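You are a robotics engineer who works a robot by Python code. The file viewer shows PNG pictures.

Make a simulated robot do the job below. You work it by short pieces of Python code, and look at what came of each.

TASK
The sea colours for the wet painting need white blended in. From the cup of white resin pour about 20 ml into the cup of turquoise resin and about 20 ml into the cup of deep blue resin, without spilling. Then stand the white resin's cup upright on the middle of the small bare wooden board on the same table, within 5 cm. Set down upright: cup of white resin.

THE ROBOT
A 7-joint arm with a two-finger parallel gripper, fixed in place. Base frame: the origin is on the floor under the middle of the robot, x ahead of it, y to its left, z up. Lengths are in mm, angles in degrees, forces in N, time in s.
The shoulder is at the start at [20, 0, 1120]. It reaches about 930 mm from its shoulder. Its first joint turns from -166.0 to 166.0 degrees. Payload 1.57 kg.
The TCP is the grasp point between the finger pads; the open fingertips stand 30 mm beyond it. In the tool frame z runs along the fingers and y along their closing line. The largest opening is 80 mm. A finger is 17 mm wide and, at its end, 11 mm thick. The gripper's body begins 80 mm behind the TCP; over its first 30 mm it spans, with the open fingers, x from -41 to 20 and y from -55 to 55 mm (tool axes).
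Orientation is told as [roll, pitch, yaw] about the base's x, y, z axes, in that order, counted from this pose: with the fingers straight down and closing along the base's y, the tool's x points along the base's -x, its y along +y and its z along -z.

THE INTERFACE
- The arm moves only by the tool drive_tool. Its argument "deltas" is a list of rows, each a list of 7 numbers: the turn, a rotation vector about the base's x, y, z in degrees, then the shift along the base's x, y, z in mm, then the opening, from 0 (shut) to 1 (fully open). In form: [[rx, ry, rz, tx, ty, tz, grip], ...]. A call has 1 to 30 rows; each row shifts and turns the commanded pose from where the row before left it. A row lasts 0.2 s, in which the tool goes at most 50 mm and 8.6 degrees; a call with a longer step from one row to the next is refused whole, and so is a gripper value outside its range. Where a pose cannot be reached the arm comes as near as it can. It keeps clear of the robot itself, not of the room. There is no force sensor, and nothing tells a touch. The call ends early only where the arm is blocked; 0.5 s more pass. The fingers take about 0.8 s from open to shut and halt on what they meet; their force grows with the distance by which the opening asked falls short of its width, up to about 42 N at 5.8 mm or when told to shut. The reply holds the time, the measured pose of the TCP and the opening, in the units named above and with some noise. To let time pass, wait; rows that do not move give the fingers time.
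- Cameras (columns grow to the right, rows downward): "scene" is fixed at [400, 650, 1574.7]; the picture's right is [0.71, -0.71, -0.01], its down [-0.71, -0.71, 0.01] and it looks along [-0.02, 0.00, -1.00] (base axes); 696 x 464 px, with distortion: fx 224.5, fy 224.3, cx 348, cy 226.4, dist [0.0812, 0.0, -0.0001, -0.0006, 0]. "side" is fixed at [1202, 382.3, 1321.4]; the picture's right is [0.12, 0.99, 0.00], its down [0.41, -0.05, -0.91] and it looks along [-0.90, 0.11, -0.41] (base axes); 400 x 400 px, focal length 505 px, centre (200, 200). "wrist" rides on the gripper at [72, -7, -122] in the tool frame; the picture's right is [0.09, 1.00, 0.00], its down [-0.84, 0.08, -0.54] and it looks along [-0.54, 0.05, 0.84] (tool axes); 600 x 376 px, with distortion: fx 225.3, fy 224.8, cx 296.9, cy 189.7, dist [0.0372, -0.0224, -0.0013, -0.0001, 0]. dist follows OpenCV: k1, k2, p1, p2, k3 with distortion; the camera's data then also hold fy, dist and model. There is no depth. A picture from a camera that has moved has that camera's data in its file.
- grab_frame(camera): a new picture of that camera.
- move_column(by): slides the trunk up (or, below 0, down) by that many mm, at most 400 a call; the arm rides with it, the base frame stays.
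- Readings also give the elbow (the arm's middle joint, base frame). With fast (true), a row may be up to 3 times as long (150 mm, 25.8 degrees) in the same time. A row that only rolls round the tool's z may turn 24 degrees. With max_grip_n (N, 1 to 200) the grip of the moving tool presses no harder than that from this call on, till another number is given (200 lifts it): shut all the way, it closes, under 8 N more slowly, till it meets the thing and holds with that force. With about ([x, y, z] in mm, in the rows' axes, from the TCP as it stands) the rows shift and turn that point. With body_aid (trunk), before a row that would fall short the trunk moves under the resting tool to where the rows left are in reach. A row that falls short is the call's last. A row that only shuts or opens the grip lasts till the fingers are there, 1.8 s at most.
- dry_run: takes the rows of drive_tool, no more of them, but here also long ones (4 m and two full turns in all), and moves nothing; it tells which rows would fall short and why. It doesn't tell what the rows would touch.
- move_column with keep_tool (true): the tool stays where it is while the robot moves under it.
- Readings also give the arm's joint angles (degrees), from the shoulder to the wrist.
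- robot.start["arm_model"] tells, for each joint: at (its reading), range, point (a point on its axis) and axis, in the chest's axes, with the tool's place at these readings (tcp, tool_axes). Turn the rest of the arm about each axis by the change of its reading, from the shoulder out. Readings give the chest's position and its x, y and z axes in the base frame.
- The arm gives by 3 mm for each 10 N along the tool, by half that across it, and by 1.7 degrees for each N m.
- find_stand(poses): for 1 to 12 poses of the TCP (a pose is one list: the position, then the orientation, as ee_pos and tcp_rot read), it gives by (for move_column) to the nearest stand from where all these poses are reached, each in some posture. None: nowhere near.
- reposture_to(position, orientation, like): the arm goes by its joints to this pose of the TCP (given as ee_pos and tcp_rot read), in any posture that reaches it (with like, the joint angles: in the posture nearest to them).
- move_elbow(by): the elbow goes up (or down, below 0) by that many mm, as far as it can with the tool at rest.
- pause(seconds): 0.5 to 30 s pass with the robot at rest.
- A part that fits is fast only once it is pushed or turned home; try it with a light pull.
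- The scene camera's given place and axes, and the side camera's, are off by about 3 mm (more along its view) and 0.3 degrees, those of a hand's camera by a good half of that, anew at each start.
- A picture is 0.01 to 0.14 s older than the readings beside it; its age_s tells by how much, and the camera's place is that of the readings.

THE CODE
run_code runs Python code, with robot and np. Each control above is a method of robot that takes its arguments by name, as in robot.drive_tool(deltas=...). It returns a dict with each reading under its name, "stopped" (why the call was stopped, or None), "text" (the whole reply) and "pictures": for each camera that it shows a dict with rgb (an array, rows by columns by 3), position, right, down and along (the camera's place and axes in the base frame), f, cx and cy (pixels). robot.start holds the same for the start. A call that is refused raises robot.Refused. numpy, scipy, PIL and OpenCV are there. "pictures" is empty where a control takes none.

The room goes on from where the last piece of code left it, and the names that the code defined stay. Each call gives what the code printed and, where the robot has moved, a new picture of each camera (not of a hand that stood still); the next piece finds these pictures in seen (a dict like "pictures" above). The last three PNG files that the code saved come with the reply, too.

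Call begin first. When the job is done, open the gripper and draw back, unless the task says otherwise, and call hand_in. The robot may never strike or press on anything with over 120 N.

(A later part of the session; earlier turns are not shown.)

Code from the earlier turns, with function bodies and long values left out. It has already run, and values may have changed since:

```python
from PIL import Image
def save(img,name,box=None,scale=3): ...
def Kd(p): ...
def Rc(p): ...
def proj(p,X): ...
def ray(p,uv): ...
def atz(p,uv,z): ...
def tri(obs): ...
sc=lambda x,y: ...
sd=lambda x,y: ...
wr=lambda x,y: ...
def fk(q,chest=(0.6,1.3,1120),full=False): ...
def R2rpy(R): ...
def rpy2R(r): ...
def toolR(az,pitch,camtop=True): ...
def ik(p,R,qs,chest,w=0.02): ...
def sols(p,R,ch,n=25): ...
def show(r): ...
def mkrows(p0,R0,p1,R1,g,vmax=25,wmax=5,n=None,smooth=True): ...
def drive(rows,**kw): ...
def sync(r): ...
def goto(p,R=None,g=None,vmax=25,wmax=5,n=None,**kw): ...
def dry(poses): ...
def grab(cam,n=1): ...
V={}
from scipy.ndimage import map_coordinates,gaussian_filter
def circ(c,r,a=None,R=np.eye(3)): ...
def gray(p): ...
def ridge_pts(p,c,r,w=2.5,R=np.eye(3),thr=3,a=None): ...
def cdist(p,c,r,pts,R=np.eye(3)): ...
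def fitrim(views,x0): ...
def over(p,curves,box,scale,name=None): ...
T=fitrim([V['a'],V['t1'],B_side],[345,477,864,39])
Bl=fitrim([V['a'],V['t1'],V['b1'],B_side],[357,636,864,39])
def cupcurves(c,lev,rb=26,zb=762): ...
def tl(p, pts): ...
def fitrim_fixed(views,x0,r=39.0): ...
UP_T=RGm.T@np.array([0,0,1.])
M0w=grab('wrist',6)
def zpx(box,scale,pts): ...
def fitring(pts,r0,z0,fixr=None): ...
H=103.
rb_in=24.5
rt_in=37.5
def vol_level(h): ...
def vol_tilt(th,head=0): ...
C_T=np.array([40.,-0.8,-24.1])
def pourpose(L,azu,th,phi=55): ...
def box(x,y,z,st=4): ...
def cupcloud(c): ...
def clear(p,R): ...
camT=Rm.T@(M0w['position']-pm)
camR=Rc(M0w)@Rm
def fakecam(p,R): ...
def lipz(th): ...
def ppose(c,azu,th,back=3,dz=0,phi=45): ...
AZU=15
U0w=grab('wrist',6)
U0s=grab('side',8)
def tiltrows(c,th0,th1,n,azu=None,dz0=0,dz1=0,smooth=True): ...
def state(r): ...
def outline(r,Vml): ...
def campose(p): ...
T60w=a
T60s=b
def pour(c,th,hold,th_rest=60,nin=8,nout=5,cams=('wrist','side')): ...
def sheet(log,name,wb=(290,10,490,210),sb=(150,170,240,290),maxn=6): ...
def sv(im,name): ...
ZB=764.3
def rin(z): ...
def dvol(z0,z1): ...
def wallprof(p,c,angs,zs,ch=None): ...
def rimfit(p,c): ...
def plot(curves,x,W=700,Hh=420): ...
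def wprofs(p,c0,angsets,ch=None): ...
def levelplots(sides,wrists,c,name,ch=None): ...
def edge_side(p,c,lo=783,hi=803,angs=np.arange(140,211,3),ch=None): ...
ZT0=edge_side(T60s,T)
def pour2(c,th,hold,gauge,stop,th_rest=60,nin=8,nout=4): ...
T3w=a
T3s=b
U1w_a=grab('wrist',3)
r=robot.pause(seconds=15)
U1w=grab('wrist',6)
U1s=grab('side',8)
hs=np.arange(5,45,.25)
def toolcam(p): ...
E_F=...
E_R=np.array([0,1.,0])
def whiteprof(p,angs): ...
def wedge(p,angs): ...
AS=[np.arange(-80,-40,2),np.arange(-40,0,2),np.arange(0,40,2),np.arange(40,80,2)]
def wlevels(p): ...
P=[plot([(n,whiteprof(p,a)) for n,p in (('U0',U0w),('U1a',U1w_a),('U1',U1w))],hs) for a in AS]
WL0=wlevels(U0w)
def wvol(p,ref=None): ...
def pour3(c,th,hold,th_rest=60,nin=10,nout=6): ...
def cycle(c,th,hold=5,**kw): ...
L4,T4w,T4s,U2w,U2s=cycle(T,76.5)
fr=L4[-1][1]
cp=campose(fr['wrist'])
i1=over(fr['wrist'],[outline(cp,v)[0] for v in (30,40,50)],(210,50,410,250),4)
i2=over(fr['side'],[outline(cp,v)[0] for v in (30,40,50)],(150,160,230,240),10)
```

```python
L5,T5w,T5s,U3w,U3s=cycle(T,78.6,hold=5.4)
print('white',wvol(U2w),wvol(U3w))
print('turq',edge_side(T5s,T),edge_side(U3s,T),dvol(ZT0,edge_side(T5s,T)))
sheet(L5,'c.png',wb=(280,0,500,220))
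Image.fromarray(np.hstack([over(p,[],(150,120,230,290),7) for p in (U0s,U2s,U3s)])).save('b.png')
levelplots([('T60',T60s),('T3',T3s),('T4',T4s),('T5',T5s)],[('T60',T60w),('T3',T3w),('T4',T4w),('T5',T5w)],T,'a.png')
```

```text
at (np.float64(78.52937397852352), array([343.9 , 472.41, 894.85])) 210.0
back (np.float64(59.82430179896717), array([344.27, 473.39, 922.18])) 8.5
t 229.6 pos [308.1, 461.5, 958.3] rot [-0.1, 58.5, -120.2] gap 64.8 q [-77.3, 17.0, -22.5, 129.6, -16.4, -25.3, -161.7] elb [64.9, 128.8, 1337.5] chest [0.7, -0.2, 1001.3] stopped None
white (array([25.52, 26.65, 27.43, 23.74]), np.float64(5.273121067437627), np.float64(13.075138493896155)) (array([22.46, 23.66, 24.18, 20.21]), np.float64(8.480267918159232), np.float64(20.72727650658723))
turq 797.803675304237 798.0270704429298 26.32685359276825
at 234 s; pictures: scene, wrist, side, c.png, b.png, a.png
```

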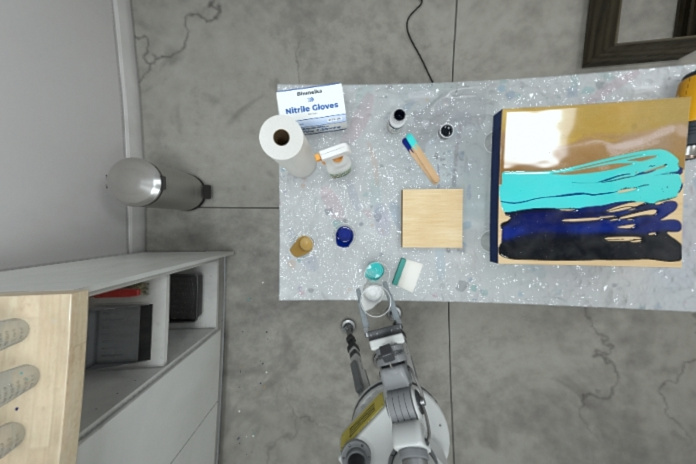

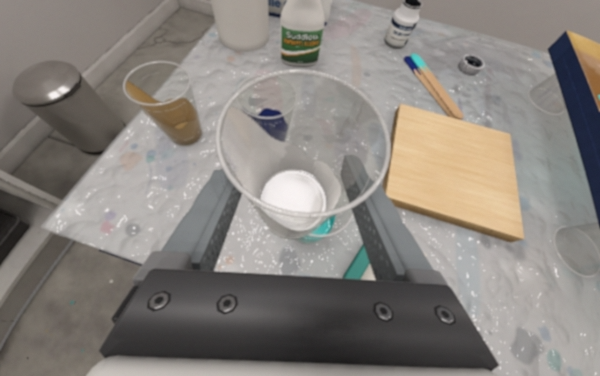

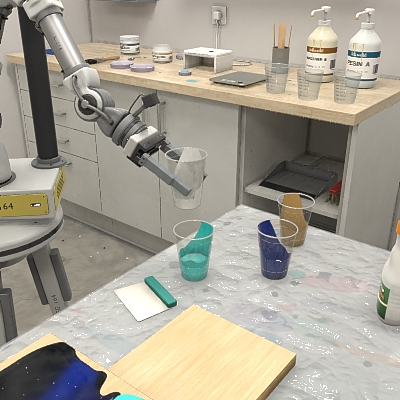

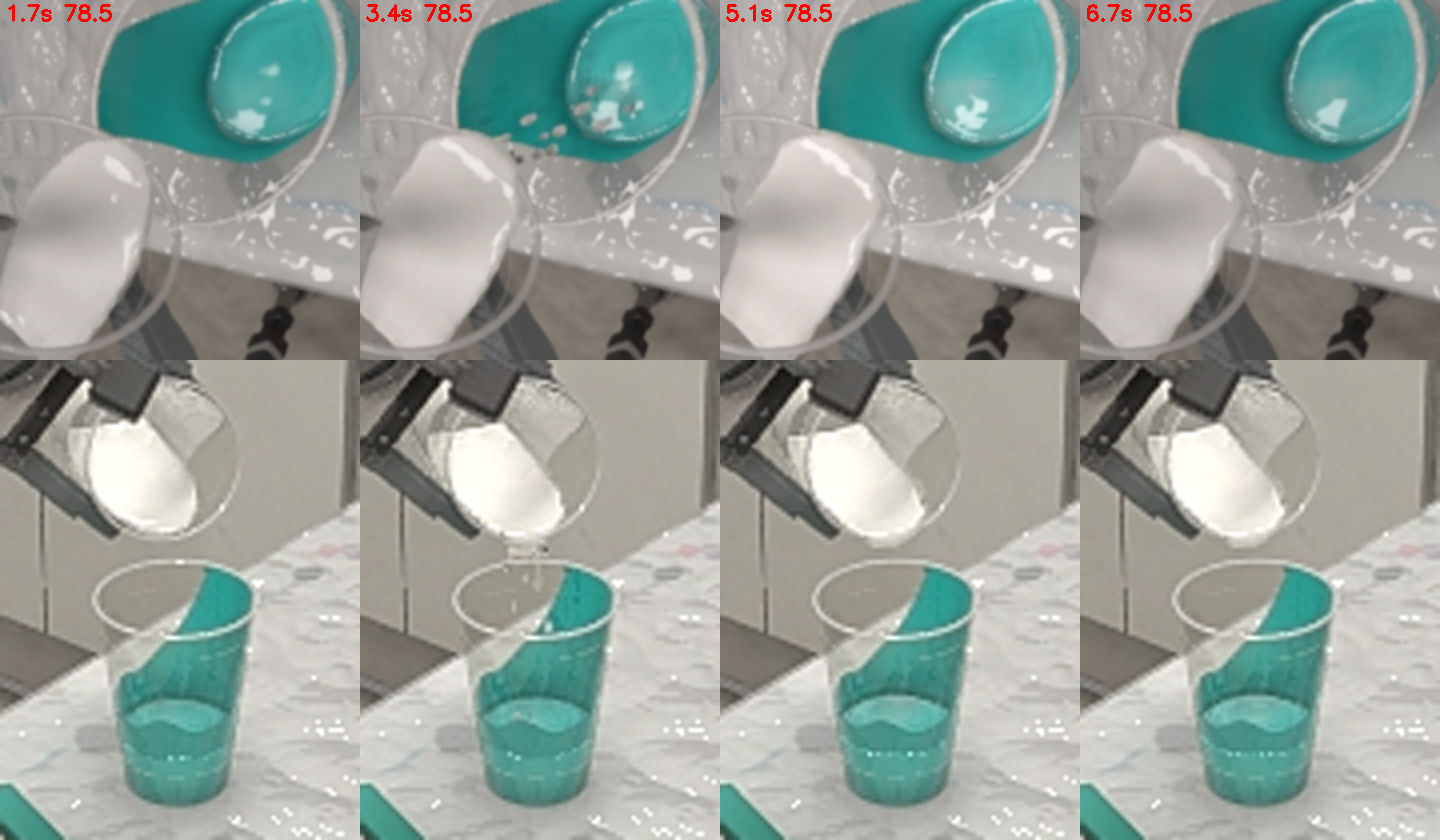

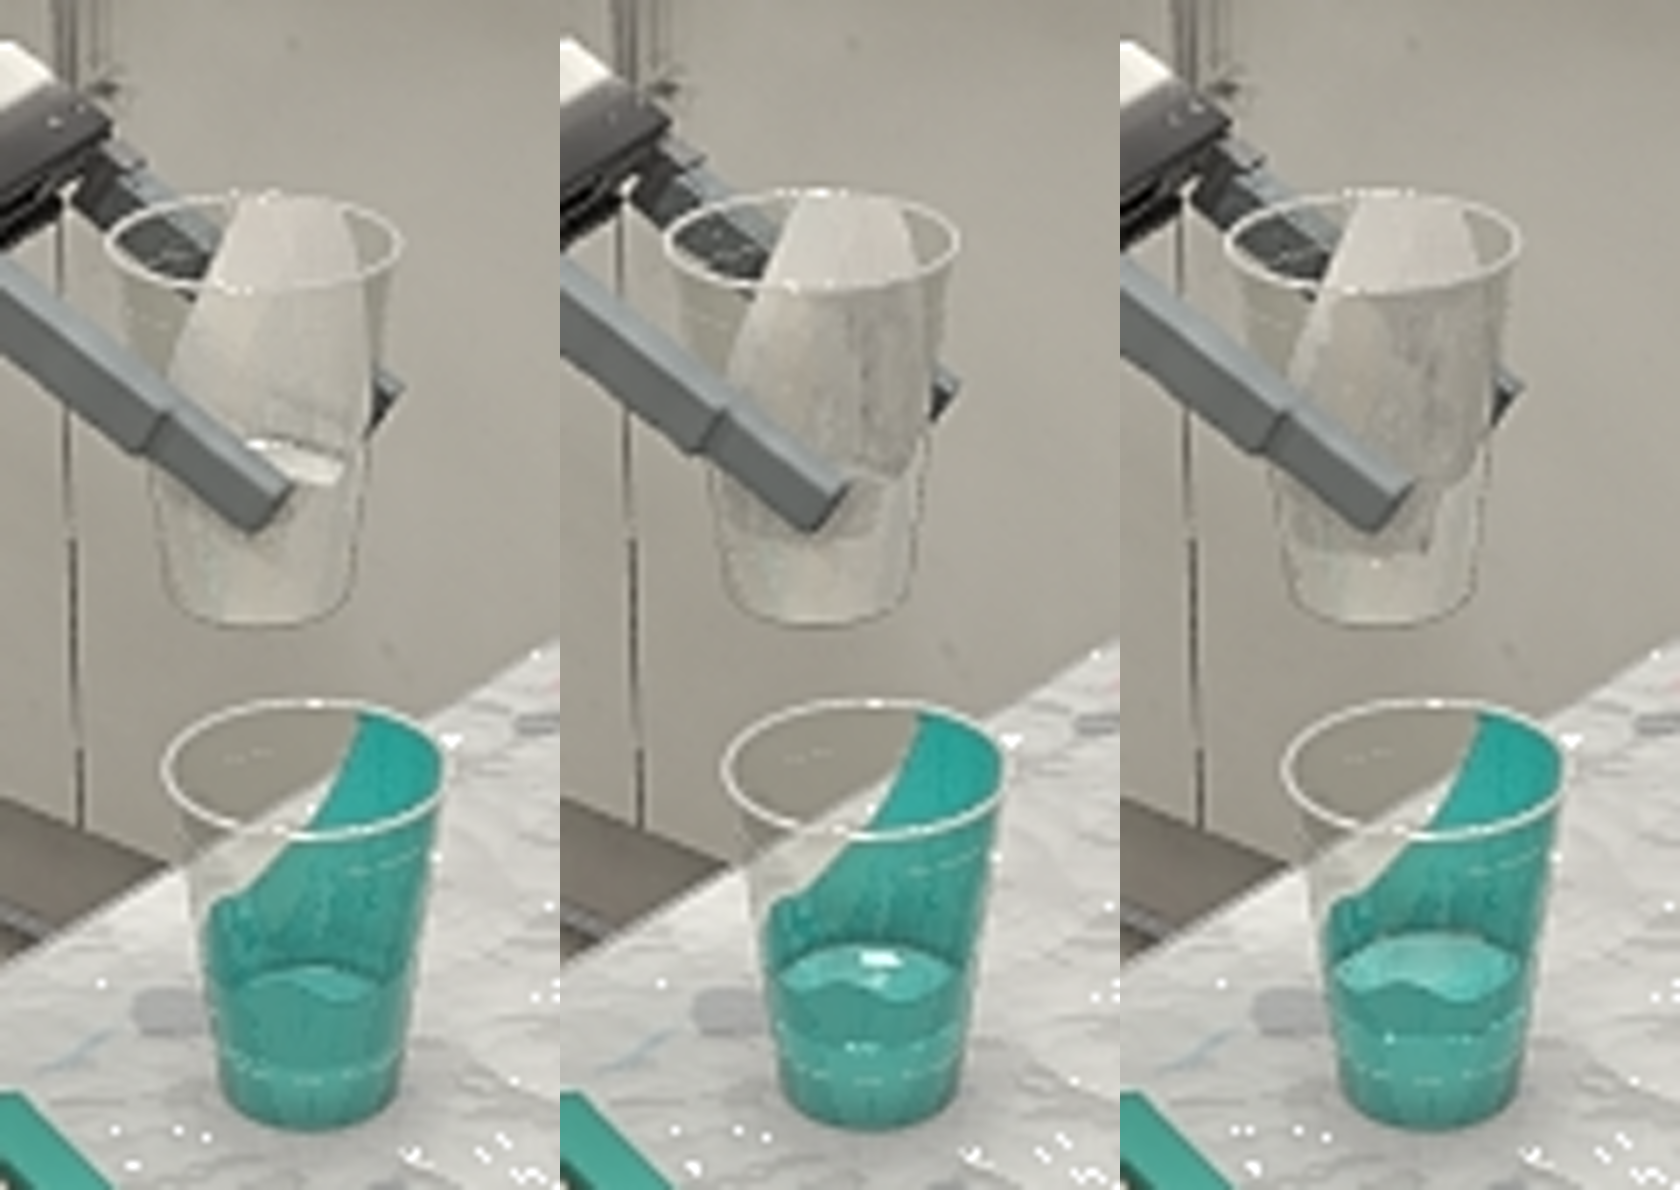

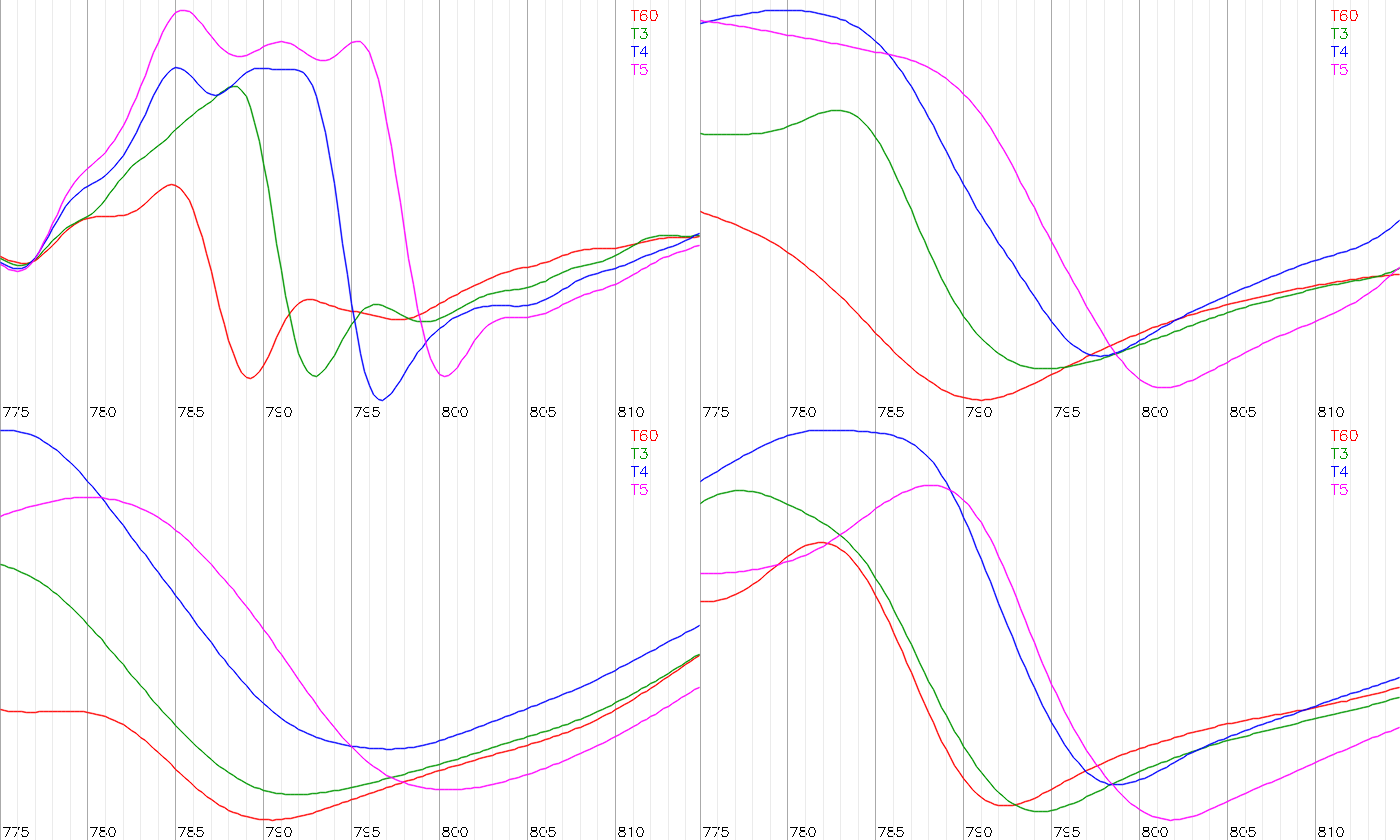

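```python
robot.pause(seconds=12)
U3w2=grab('wrist',5);print('white',wvol(U3w2))
for th in (60,78,82,86,90):
    p,R=ppose(Bl,AZU,th);print(th,clear(p,R),round(np.linalg.norm(p-225*R[:,2]-[20,0,1000])))
dry([ppose(Bl,AZU,0,dz=20)]+[ppose(Bl,AZU,th) for th in (20,40,60,75,90,75,60,40,20)]+[ppose(Bl,AZU,0,dz=20)])
p,R=ppose(Bl,AZU,0,dz=20)
goto(p,R,vmax=15)
robot.pause(seconds=3)
UB0w=grab('wrist',6);UB0s=grab('side',8);print('white',wvol(UB0w))
save(UB0s['rgb'],'a.png',(150,120,320,300),6)
```

```text
white (array([22.43, 23.64, 24.23, 20.22]), np.float64(8.47781910153843), np.float64(20.72151923134123))
60 ({'turq': (96, 74), 'blue': (37, 15), 'gold': (46, 65), 'spray': (155, 158)}, 883, 880) 614
78 ({'turq': (92, 67), 'blue': (25, 15), 'gold': (49, 61), 'spray': (150, 130)}, 887, 869) 655
82 ({'turq': (93, 69), 'blue': (28, 17), 'gold': (53, 65), 'spray': (149, 127)}, 895, 873) 665
86 ({'turq': (95, 71), 'blue': (31, 20), 'gold': (58, 69), 'spray': (147, 124)}, 895, 876) 675
90 ({'turq': (96, 73), 'blue': (33, 23), 'gold': (62, 73), 'spray': (144, 122)}, 895, 880) 684
every row is in reach
t 249.3 pos [318.6, 620.1, 958.6] rot [-0.1, 58.5, -120.2] gap 64.8 q [-83.4, 35.2, -23.5, 99.6, -18.8, -11.6, -148.2] elb [59.1, 230.1, 1276.6] chest [0.6, -0.1, 1000.9] stopped None
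white (array([22.95, 23.87, 24.38, 20.42]), np.float64(8.201030973125626), np.float64(20.06993982218216))
at 253 s; pictures: scene, wrist, side, a.png
```

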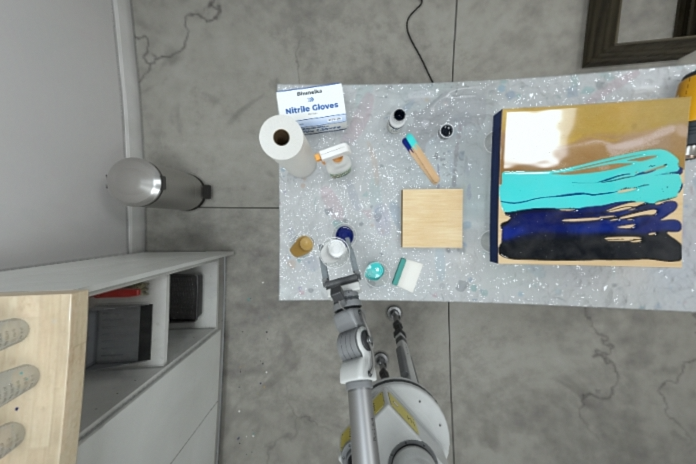

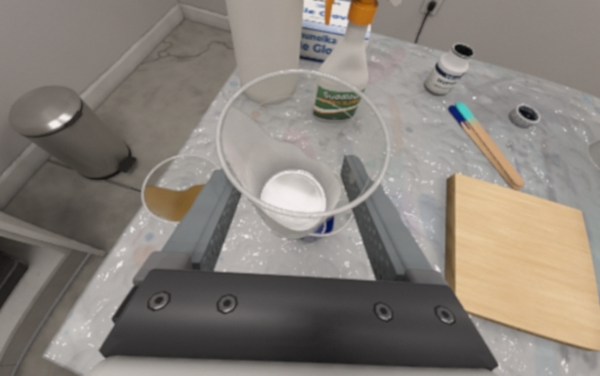

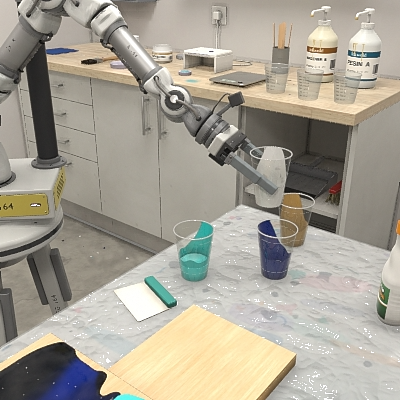

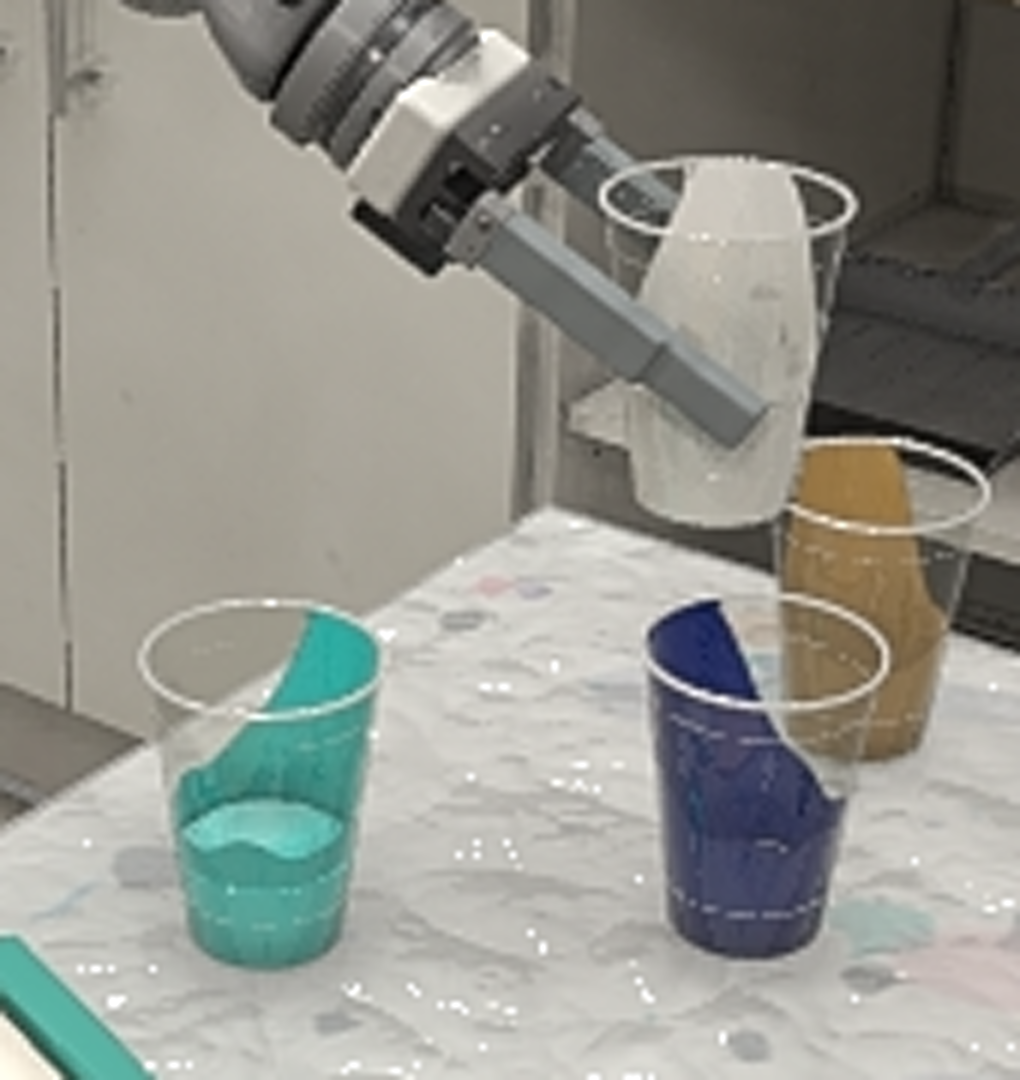

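```python
r=drive(tiltrows(Bl,0,60,26,dz0=20,dz1=0));show(r);print(state(r))
robot.pause(seconds=1)
B60w=grab('wrist',4);B60s=grab('side',6)
print('blue rim from here',rimfit(B60w,Bl),Bl)
over(B60w,[circ(Bl[:3],39)],(200,0,490,250),4,'a.png')
save(B60s['rgb'],'b.png',(200,120,330,290),6)
```

```text
t 258.0 pos [298.8, 615.9, 932.7] rot [-37.8, 6.2, -143.3] gap 64.8 q [-29.2, 55.2, 50.0, 70.2, -7.7, 46.5, -158.4] elb [273.7, 175.8, 1189.8] chest [0.7, -0.2, 1000.9] stopped None
(np.float64(59.564477971557174), array([356.3 , 632.04, 923.24]))
blue rim from here [360.89 632.91 866.79] [358.74 632.86 867.42  39.  ]
at 259 s; pictures: scene, wrist, side, a.png, b.png
```

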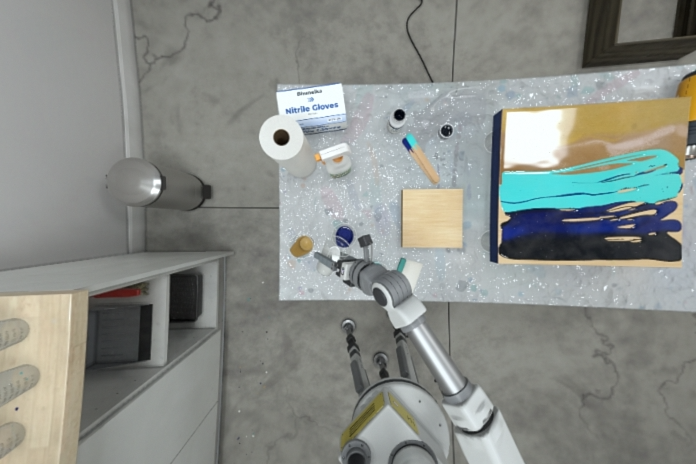

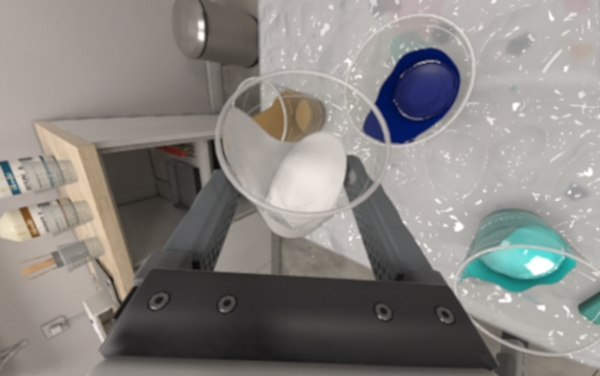

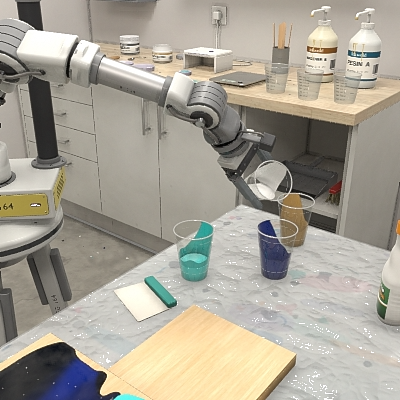

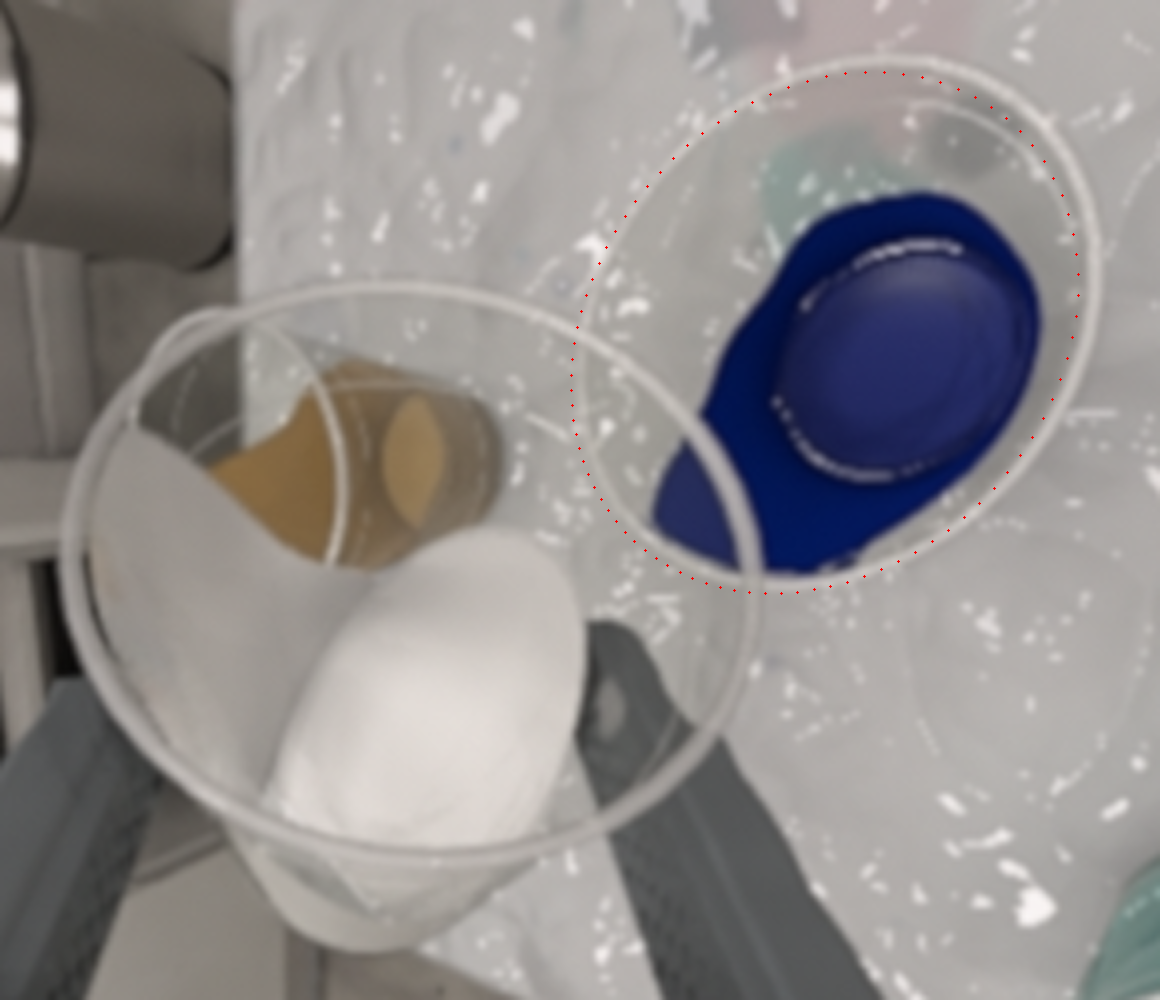

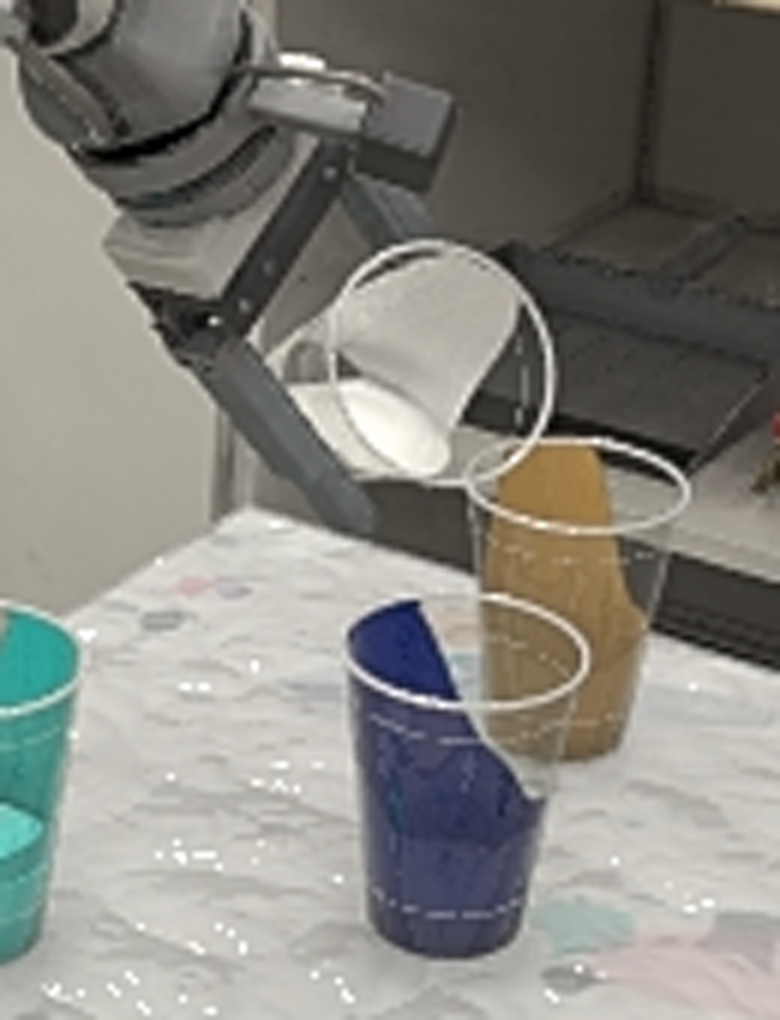

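```python
Bp=Bl.copy();Bp[0]+=1.5
rr=dry([ppose(Bp,AZU,th) for th in (70,80,88,80,70,60,40,20)]+[ppose(Bp,AZU,0,dz=20)])
assert 'every row is in reach' in rr['text']
WLB0=wlevels(UB0w)
L6=pour3(Bp,82.0,5.4,nin=12)
robot.pause(seconds=3)
B1w=grab('wrist',2);B1s=grab('side',4)
r=drive(tiltrows(Bp,60,0,26,dz0=0,dz1=20));show(r)
robot.pause(seconds=4)
UB1w=grab('wrist',5);UB1s=grab('side',6)
print('white',wvol(UB1w,WLB0))
sheet(L6,'c.png',wb=(280,0,500,220),sb=(230,170,320,290))
Image.fromarray(np.hstack([over(p,[],(235,130,315,290),7) for p in (UB0s,UB1s)])).save('b.png')
Image.fromarray(np.hstack([over(p,[],(235,130,365,250),5) for p in (UB0w,UB1w)])).save('a.png')
```

```text
every row is in reach
at (np.float64(82.02590941219913), array([357.34, 631.11, 894.94])) 262.1
back (np.float64(59.787139204915114), array([357.89, 630.83, 923.51])) 8.199999999999989
t 279.1 pos [322.1, 621.9, 958.0] rot [-0.2, 58.1, -120.2] gap 64.8 q [-84.8, 35.9, -25.9, 99.2, -25.2, -11.6, -140.7] elb [55.5, 231.3, 1273.0] chest [0.7, -0.2, 1000.9] stopped None
white (array([18.92, 20.09, 20.66, 16.64]), np.float64(3.828413790333263), np.float64(8.86549326525387))
at 283 s; pictures: scene, wrist, side, c.png, b.png, a.png
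```

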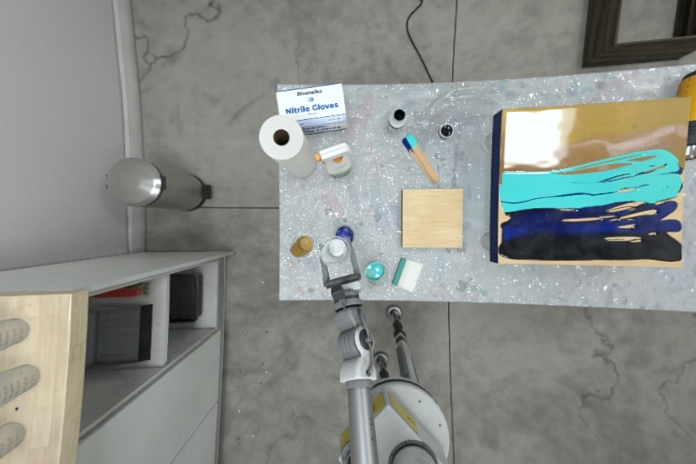

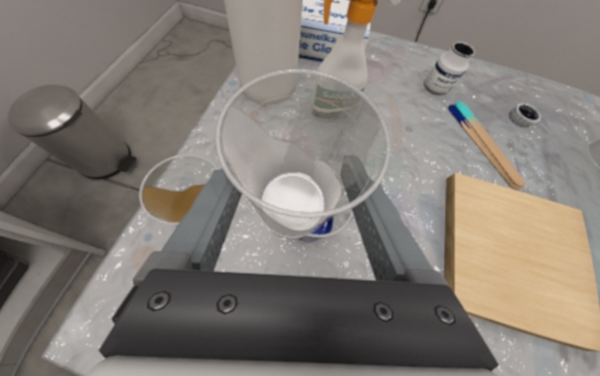

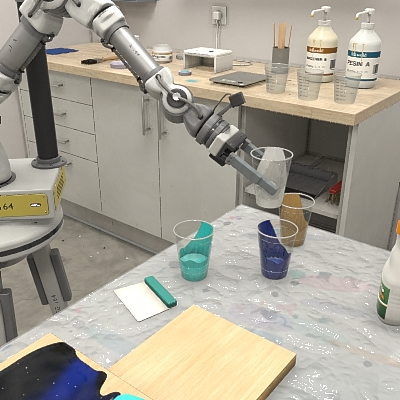

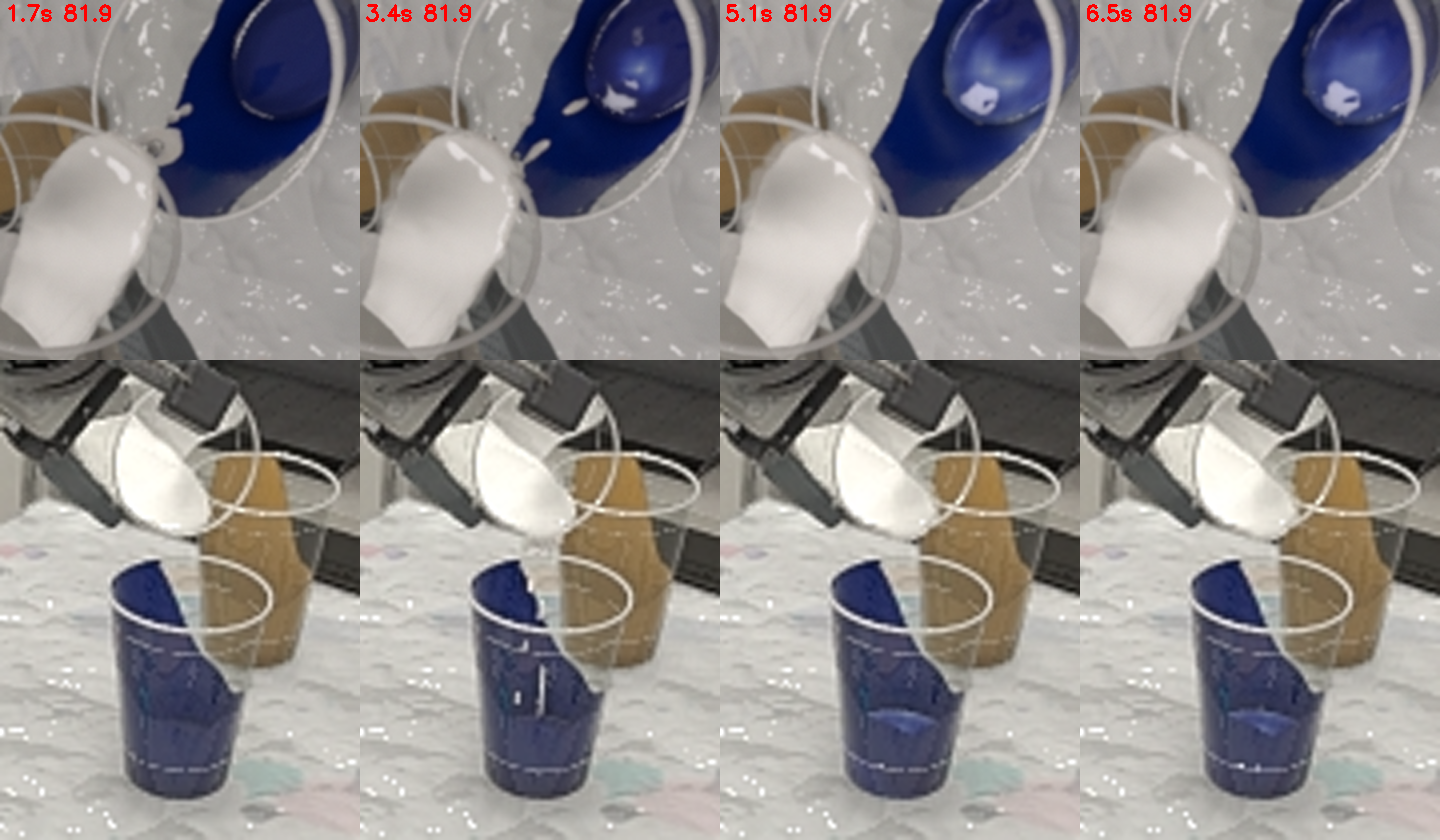

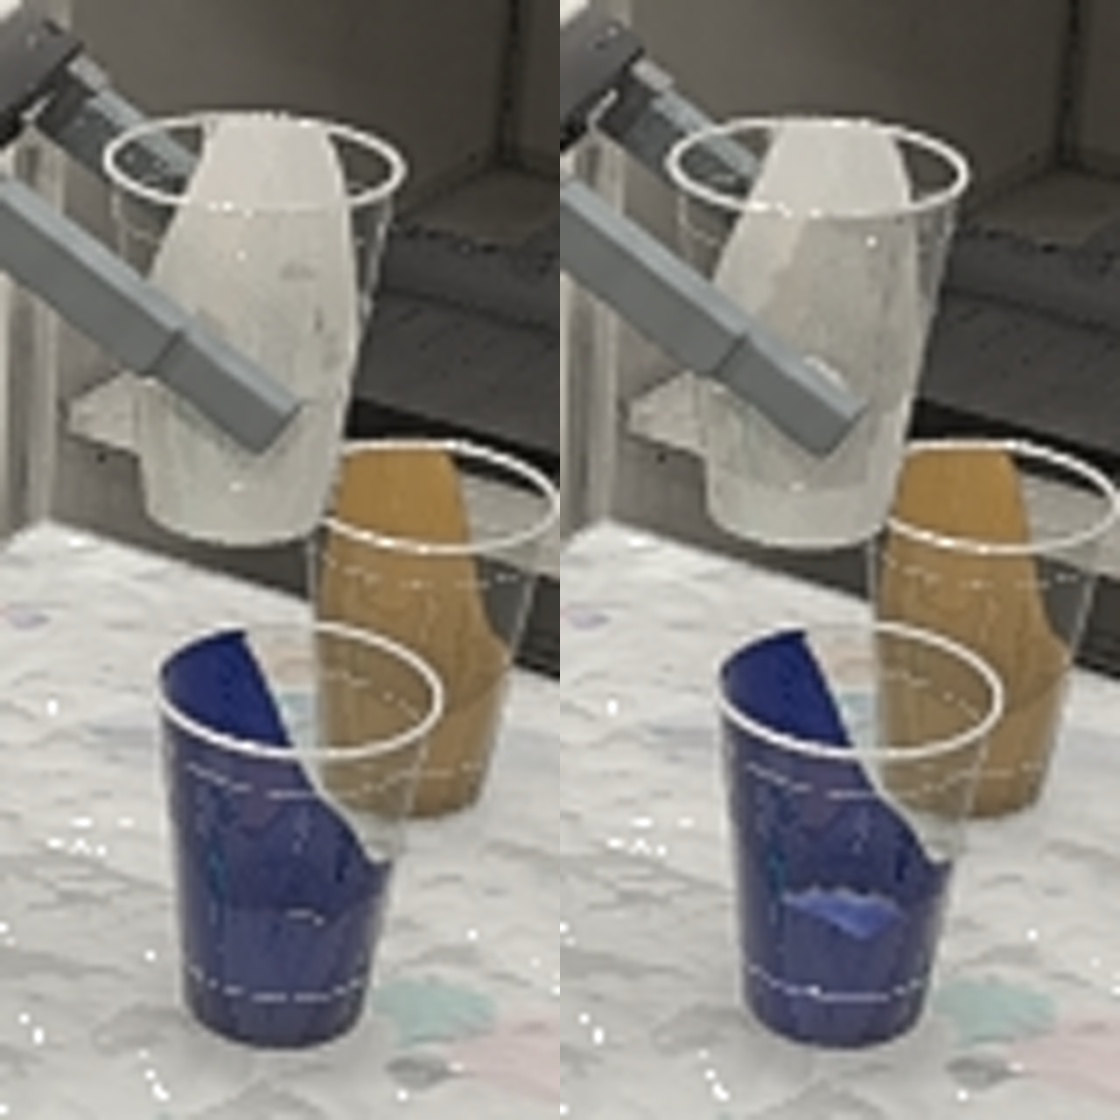

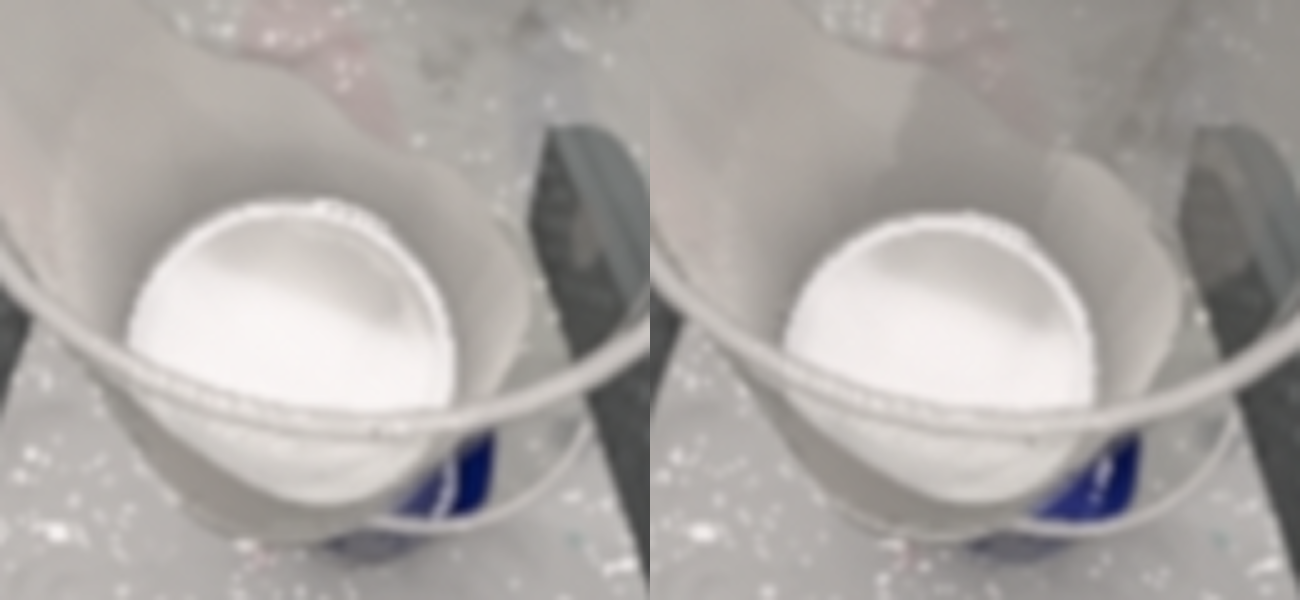

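```python
def cycleB(th,hold=5.4):
    r=drive(tiltrows(Bp,0,60,26,dz0=20,dz1=0))
    if r['stopped']: raise RuntimeError('stopped')
    rr=dry([ppose(Bp,AZU,t) for t in (70,80,th,80,70,60)]);assert 'every row is in reach' in rr['text']
    log=pour3(Bp,th,hold,nin=12)
    robot.pause(seconds=3)
    w60=grab('wrist',2);s60=grab('side',4)
    r=drive(tiltrows(Bp,60,0,26,dz0=0,dz1=20));show(r)
    robot.pause(seconds=4)
    return log,w60,s60,grab('wrist',5),grab('side',6)
L7,B2w,B2s,UB2w,UB2s=cycleB(85.0)
print('white',wvol(UB2w,WLB0))
sheet(L7,'c.png',wb=(280,0,500,220),sb=(230,170,320,290))
Image.fromarray(np.hstack([over(p,[],(235,130,315,290),7) for p in (UB0s,UB1s,UB2s)])).save('b.png')
Image.fromarray(np.hstack([over(p,[],(235,130,365,250),5) for p in (UB0w,UB1w,UB2w)])).save('a.png')
```

```text
every row is in reach
at (np.float64(84.81447181453795), array([356.92, 633.04, 895.77])) 291.8
back (np.float64(60.06551302578347), array([357.87, 631.79, 922.92])) 8.699999999999989
t 312.4 pos [321.5, 621.7, 957.7] rot [-0.3, 58.4, -120.2] gap 64.5 q [-87.0, 36.4, -28.8, 99.4, -29.0, -12.5, -135.7] elb [48.6, 238.6, 1273.4] chest [0.3, 0.2, 998.8] stopped None
white (array([15.69, 17.05, 17.57, 13.37]), np.float64(6.983584277594602), np.float64(15.936652704395225))
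at 322 s; pictures: scene, wrist, side, c.png, b.png, a.png
```

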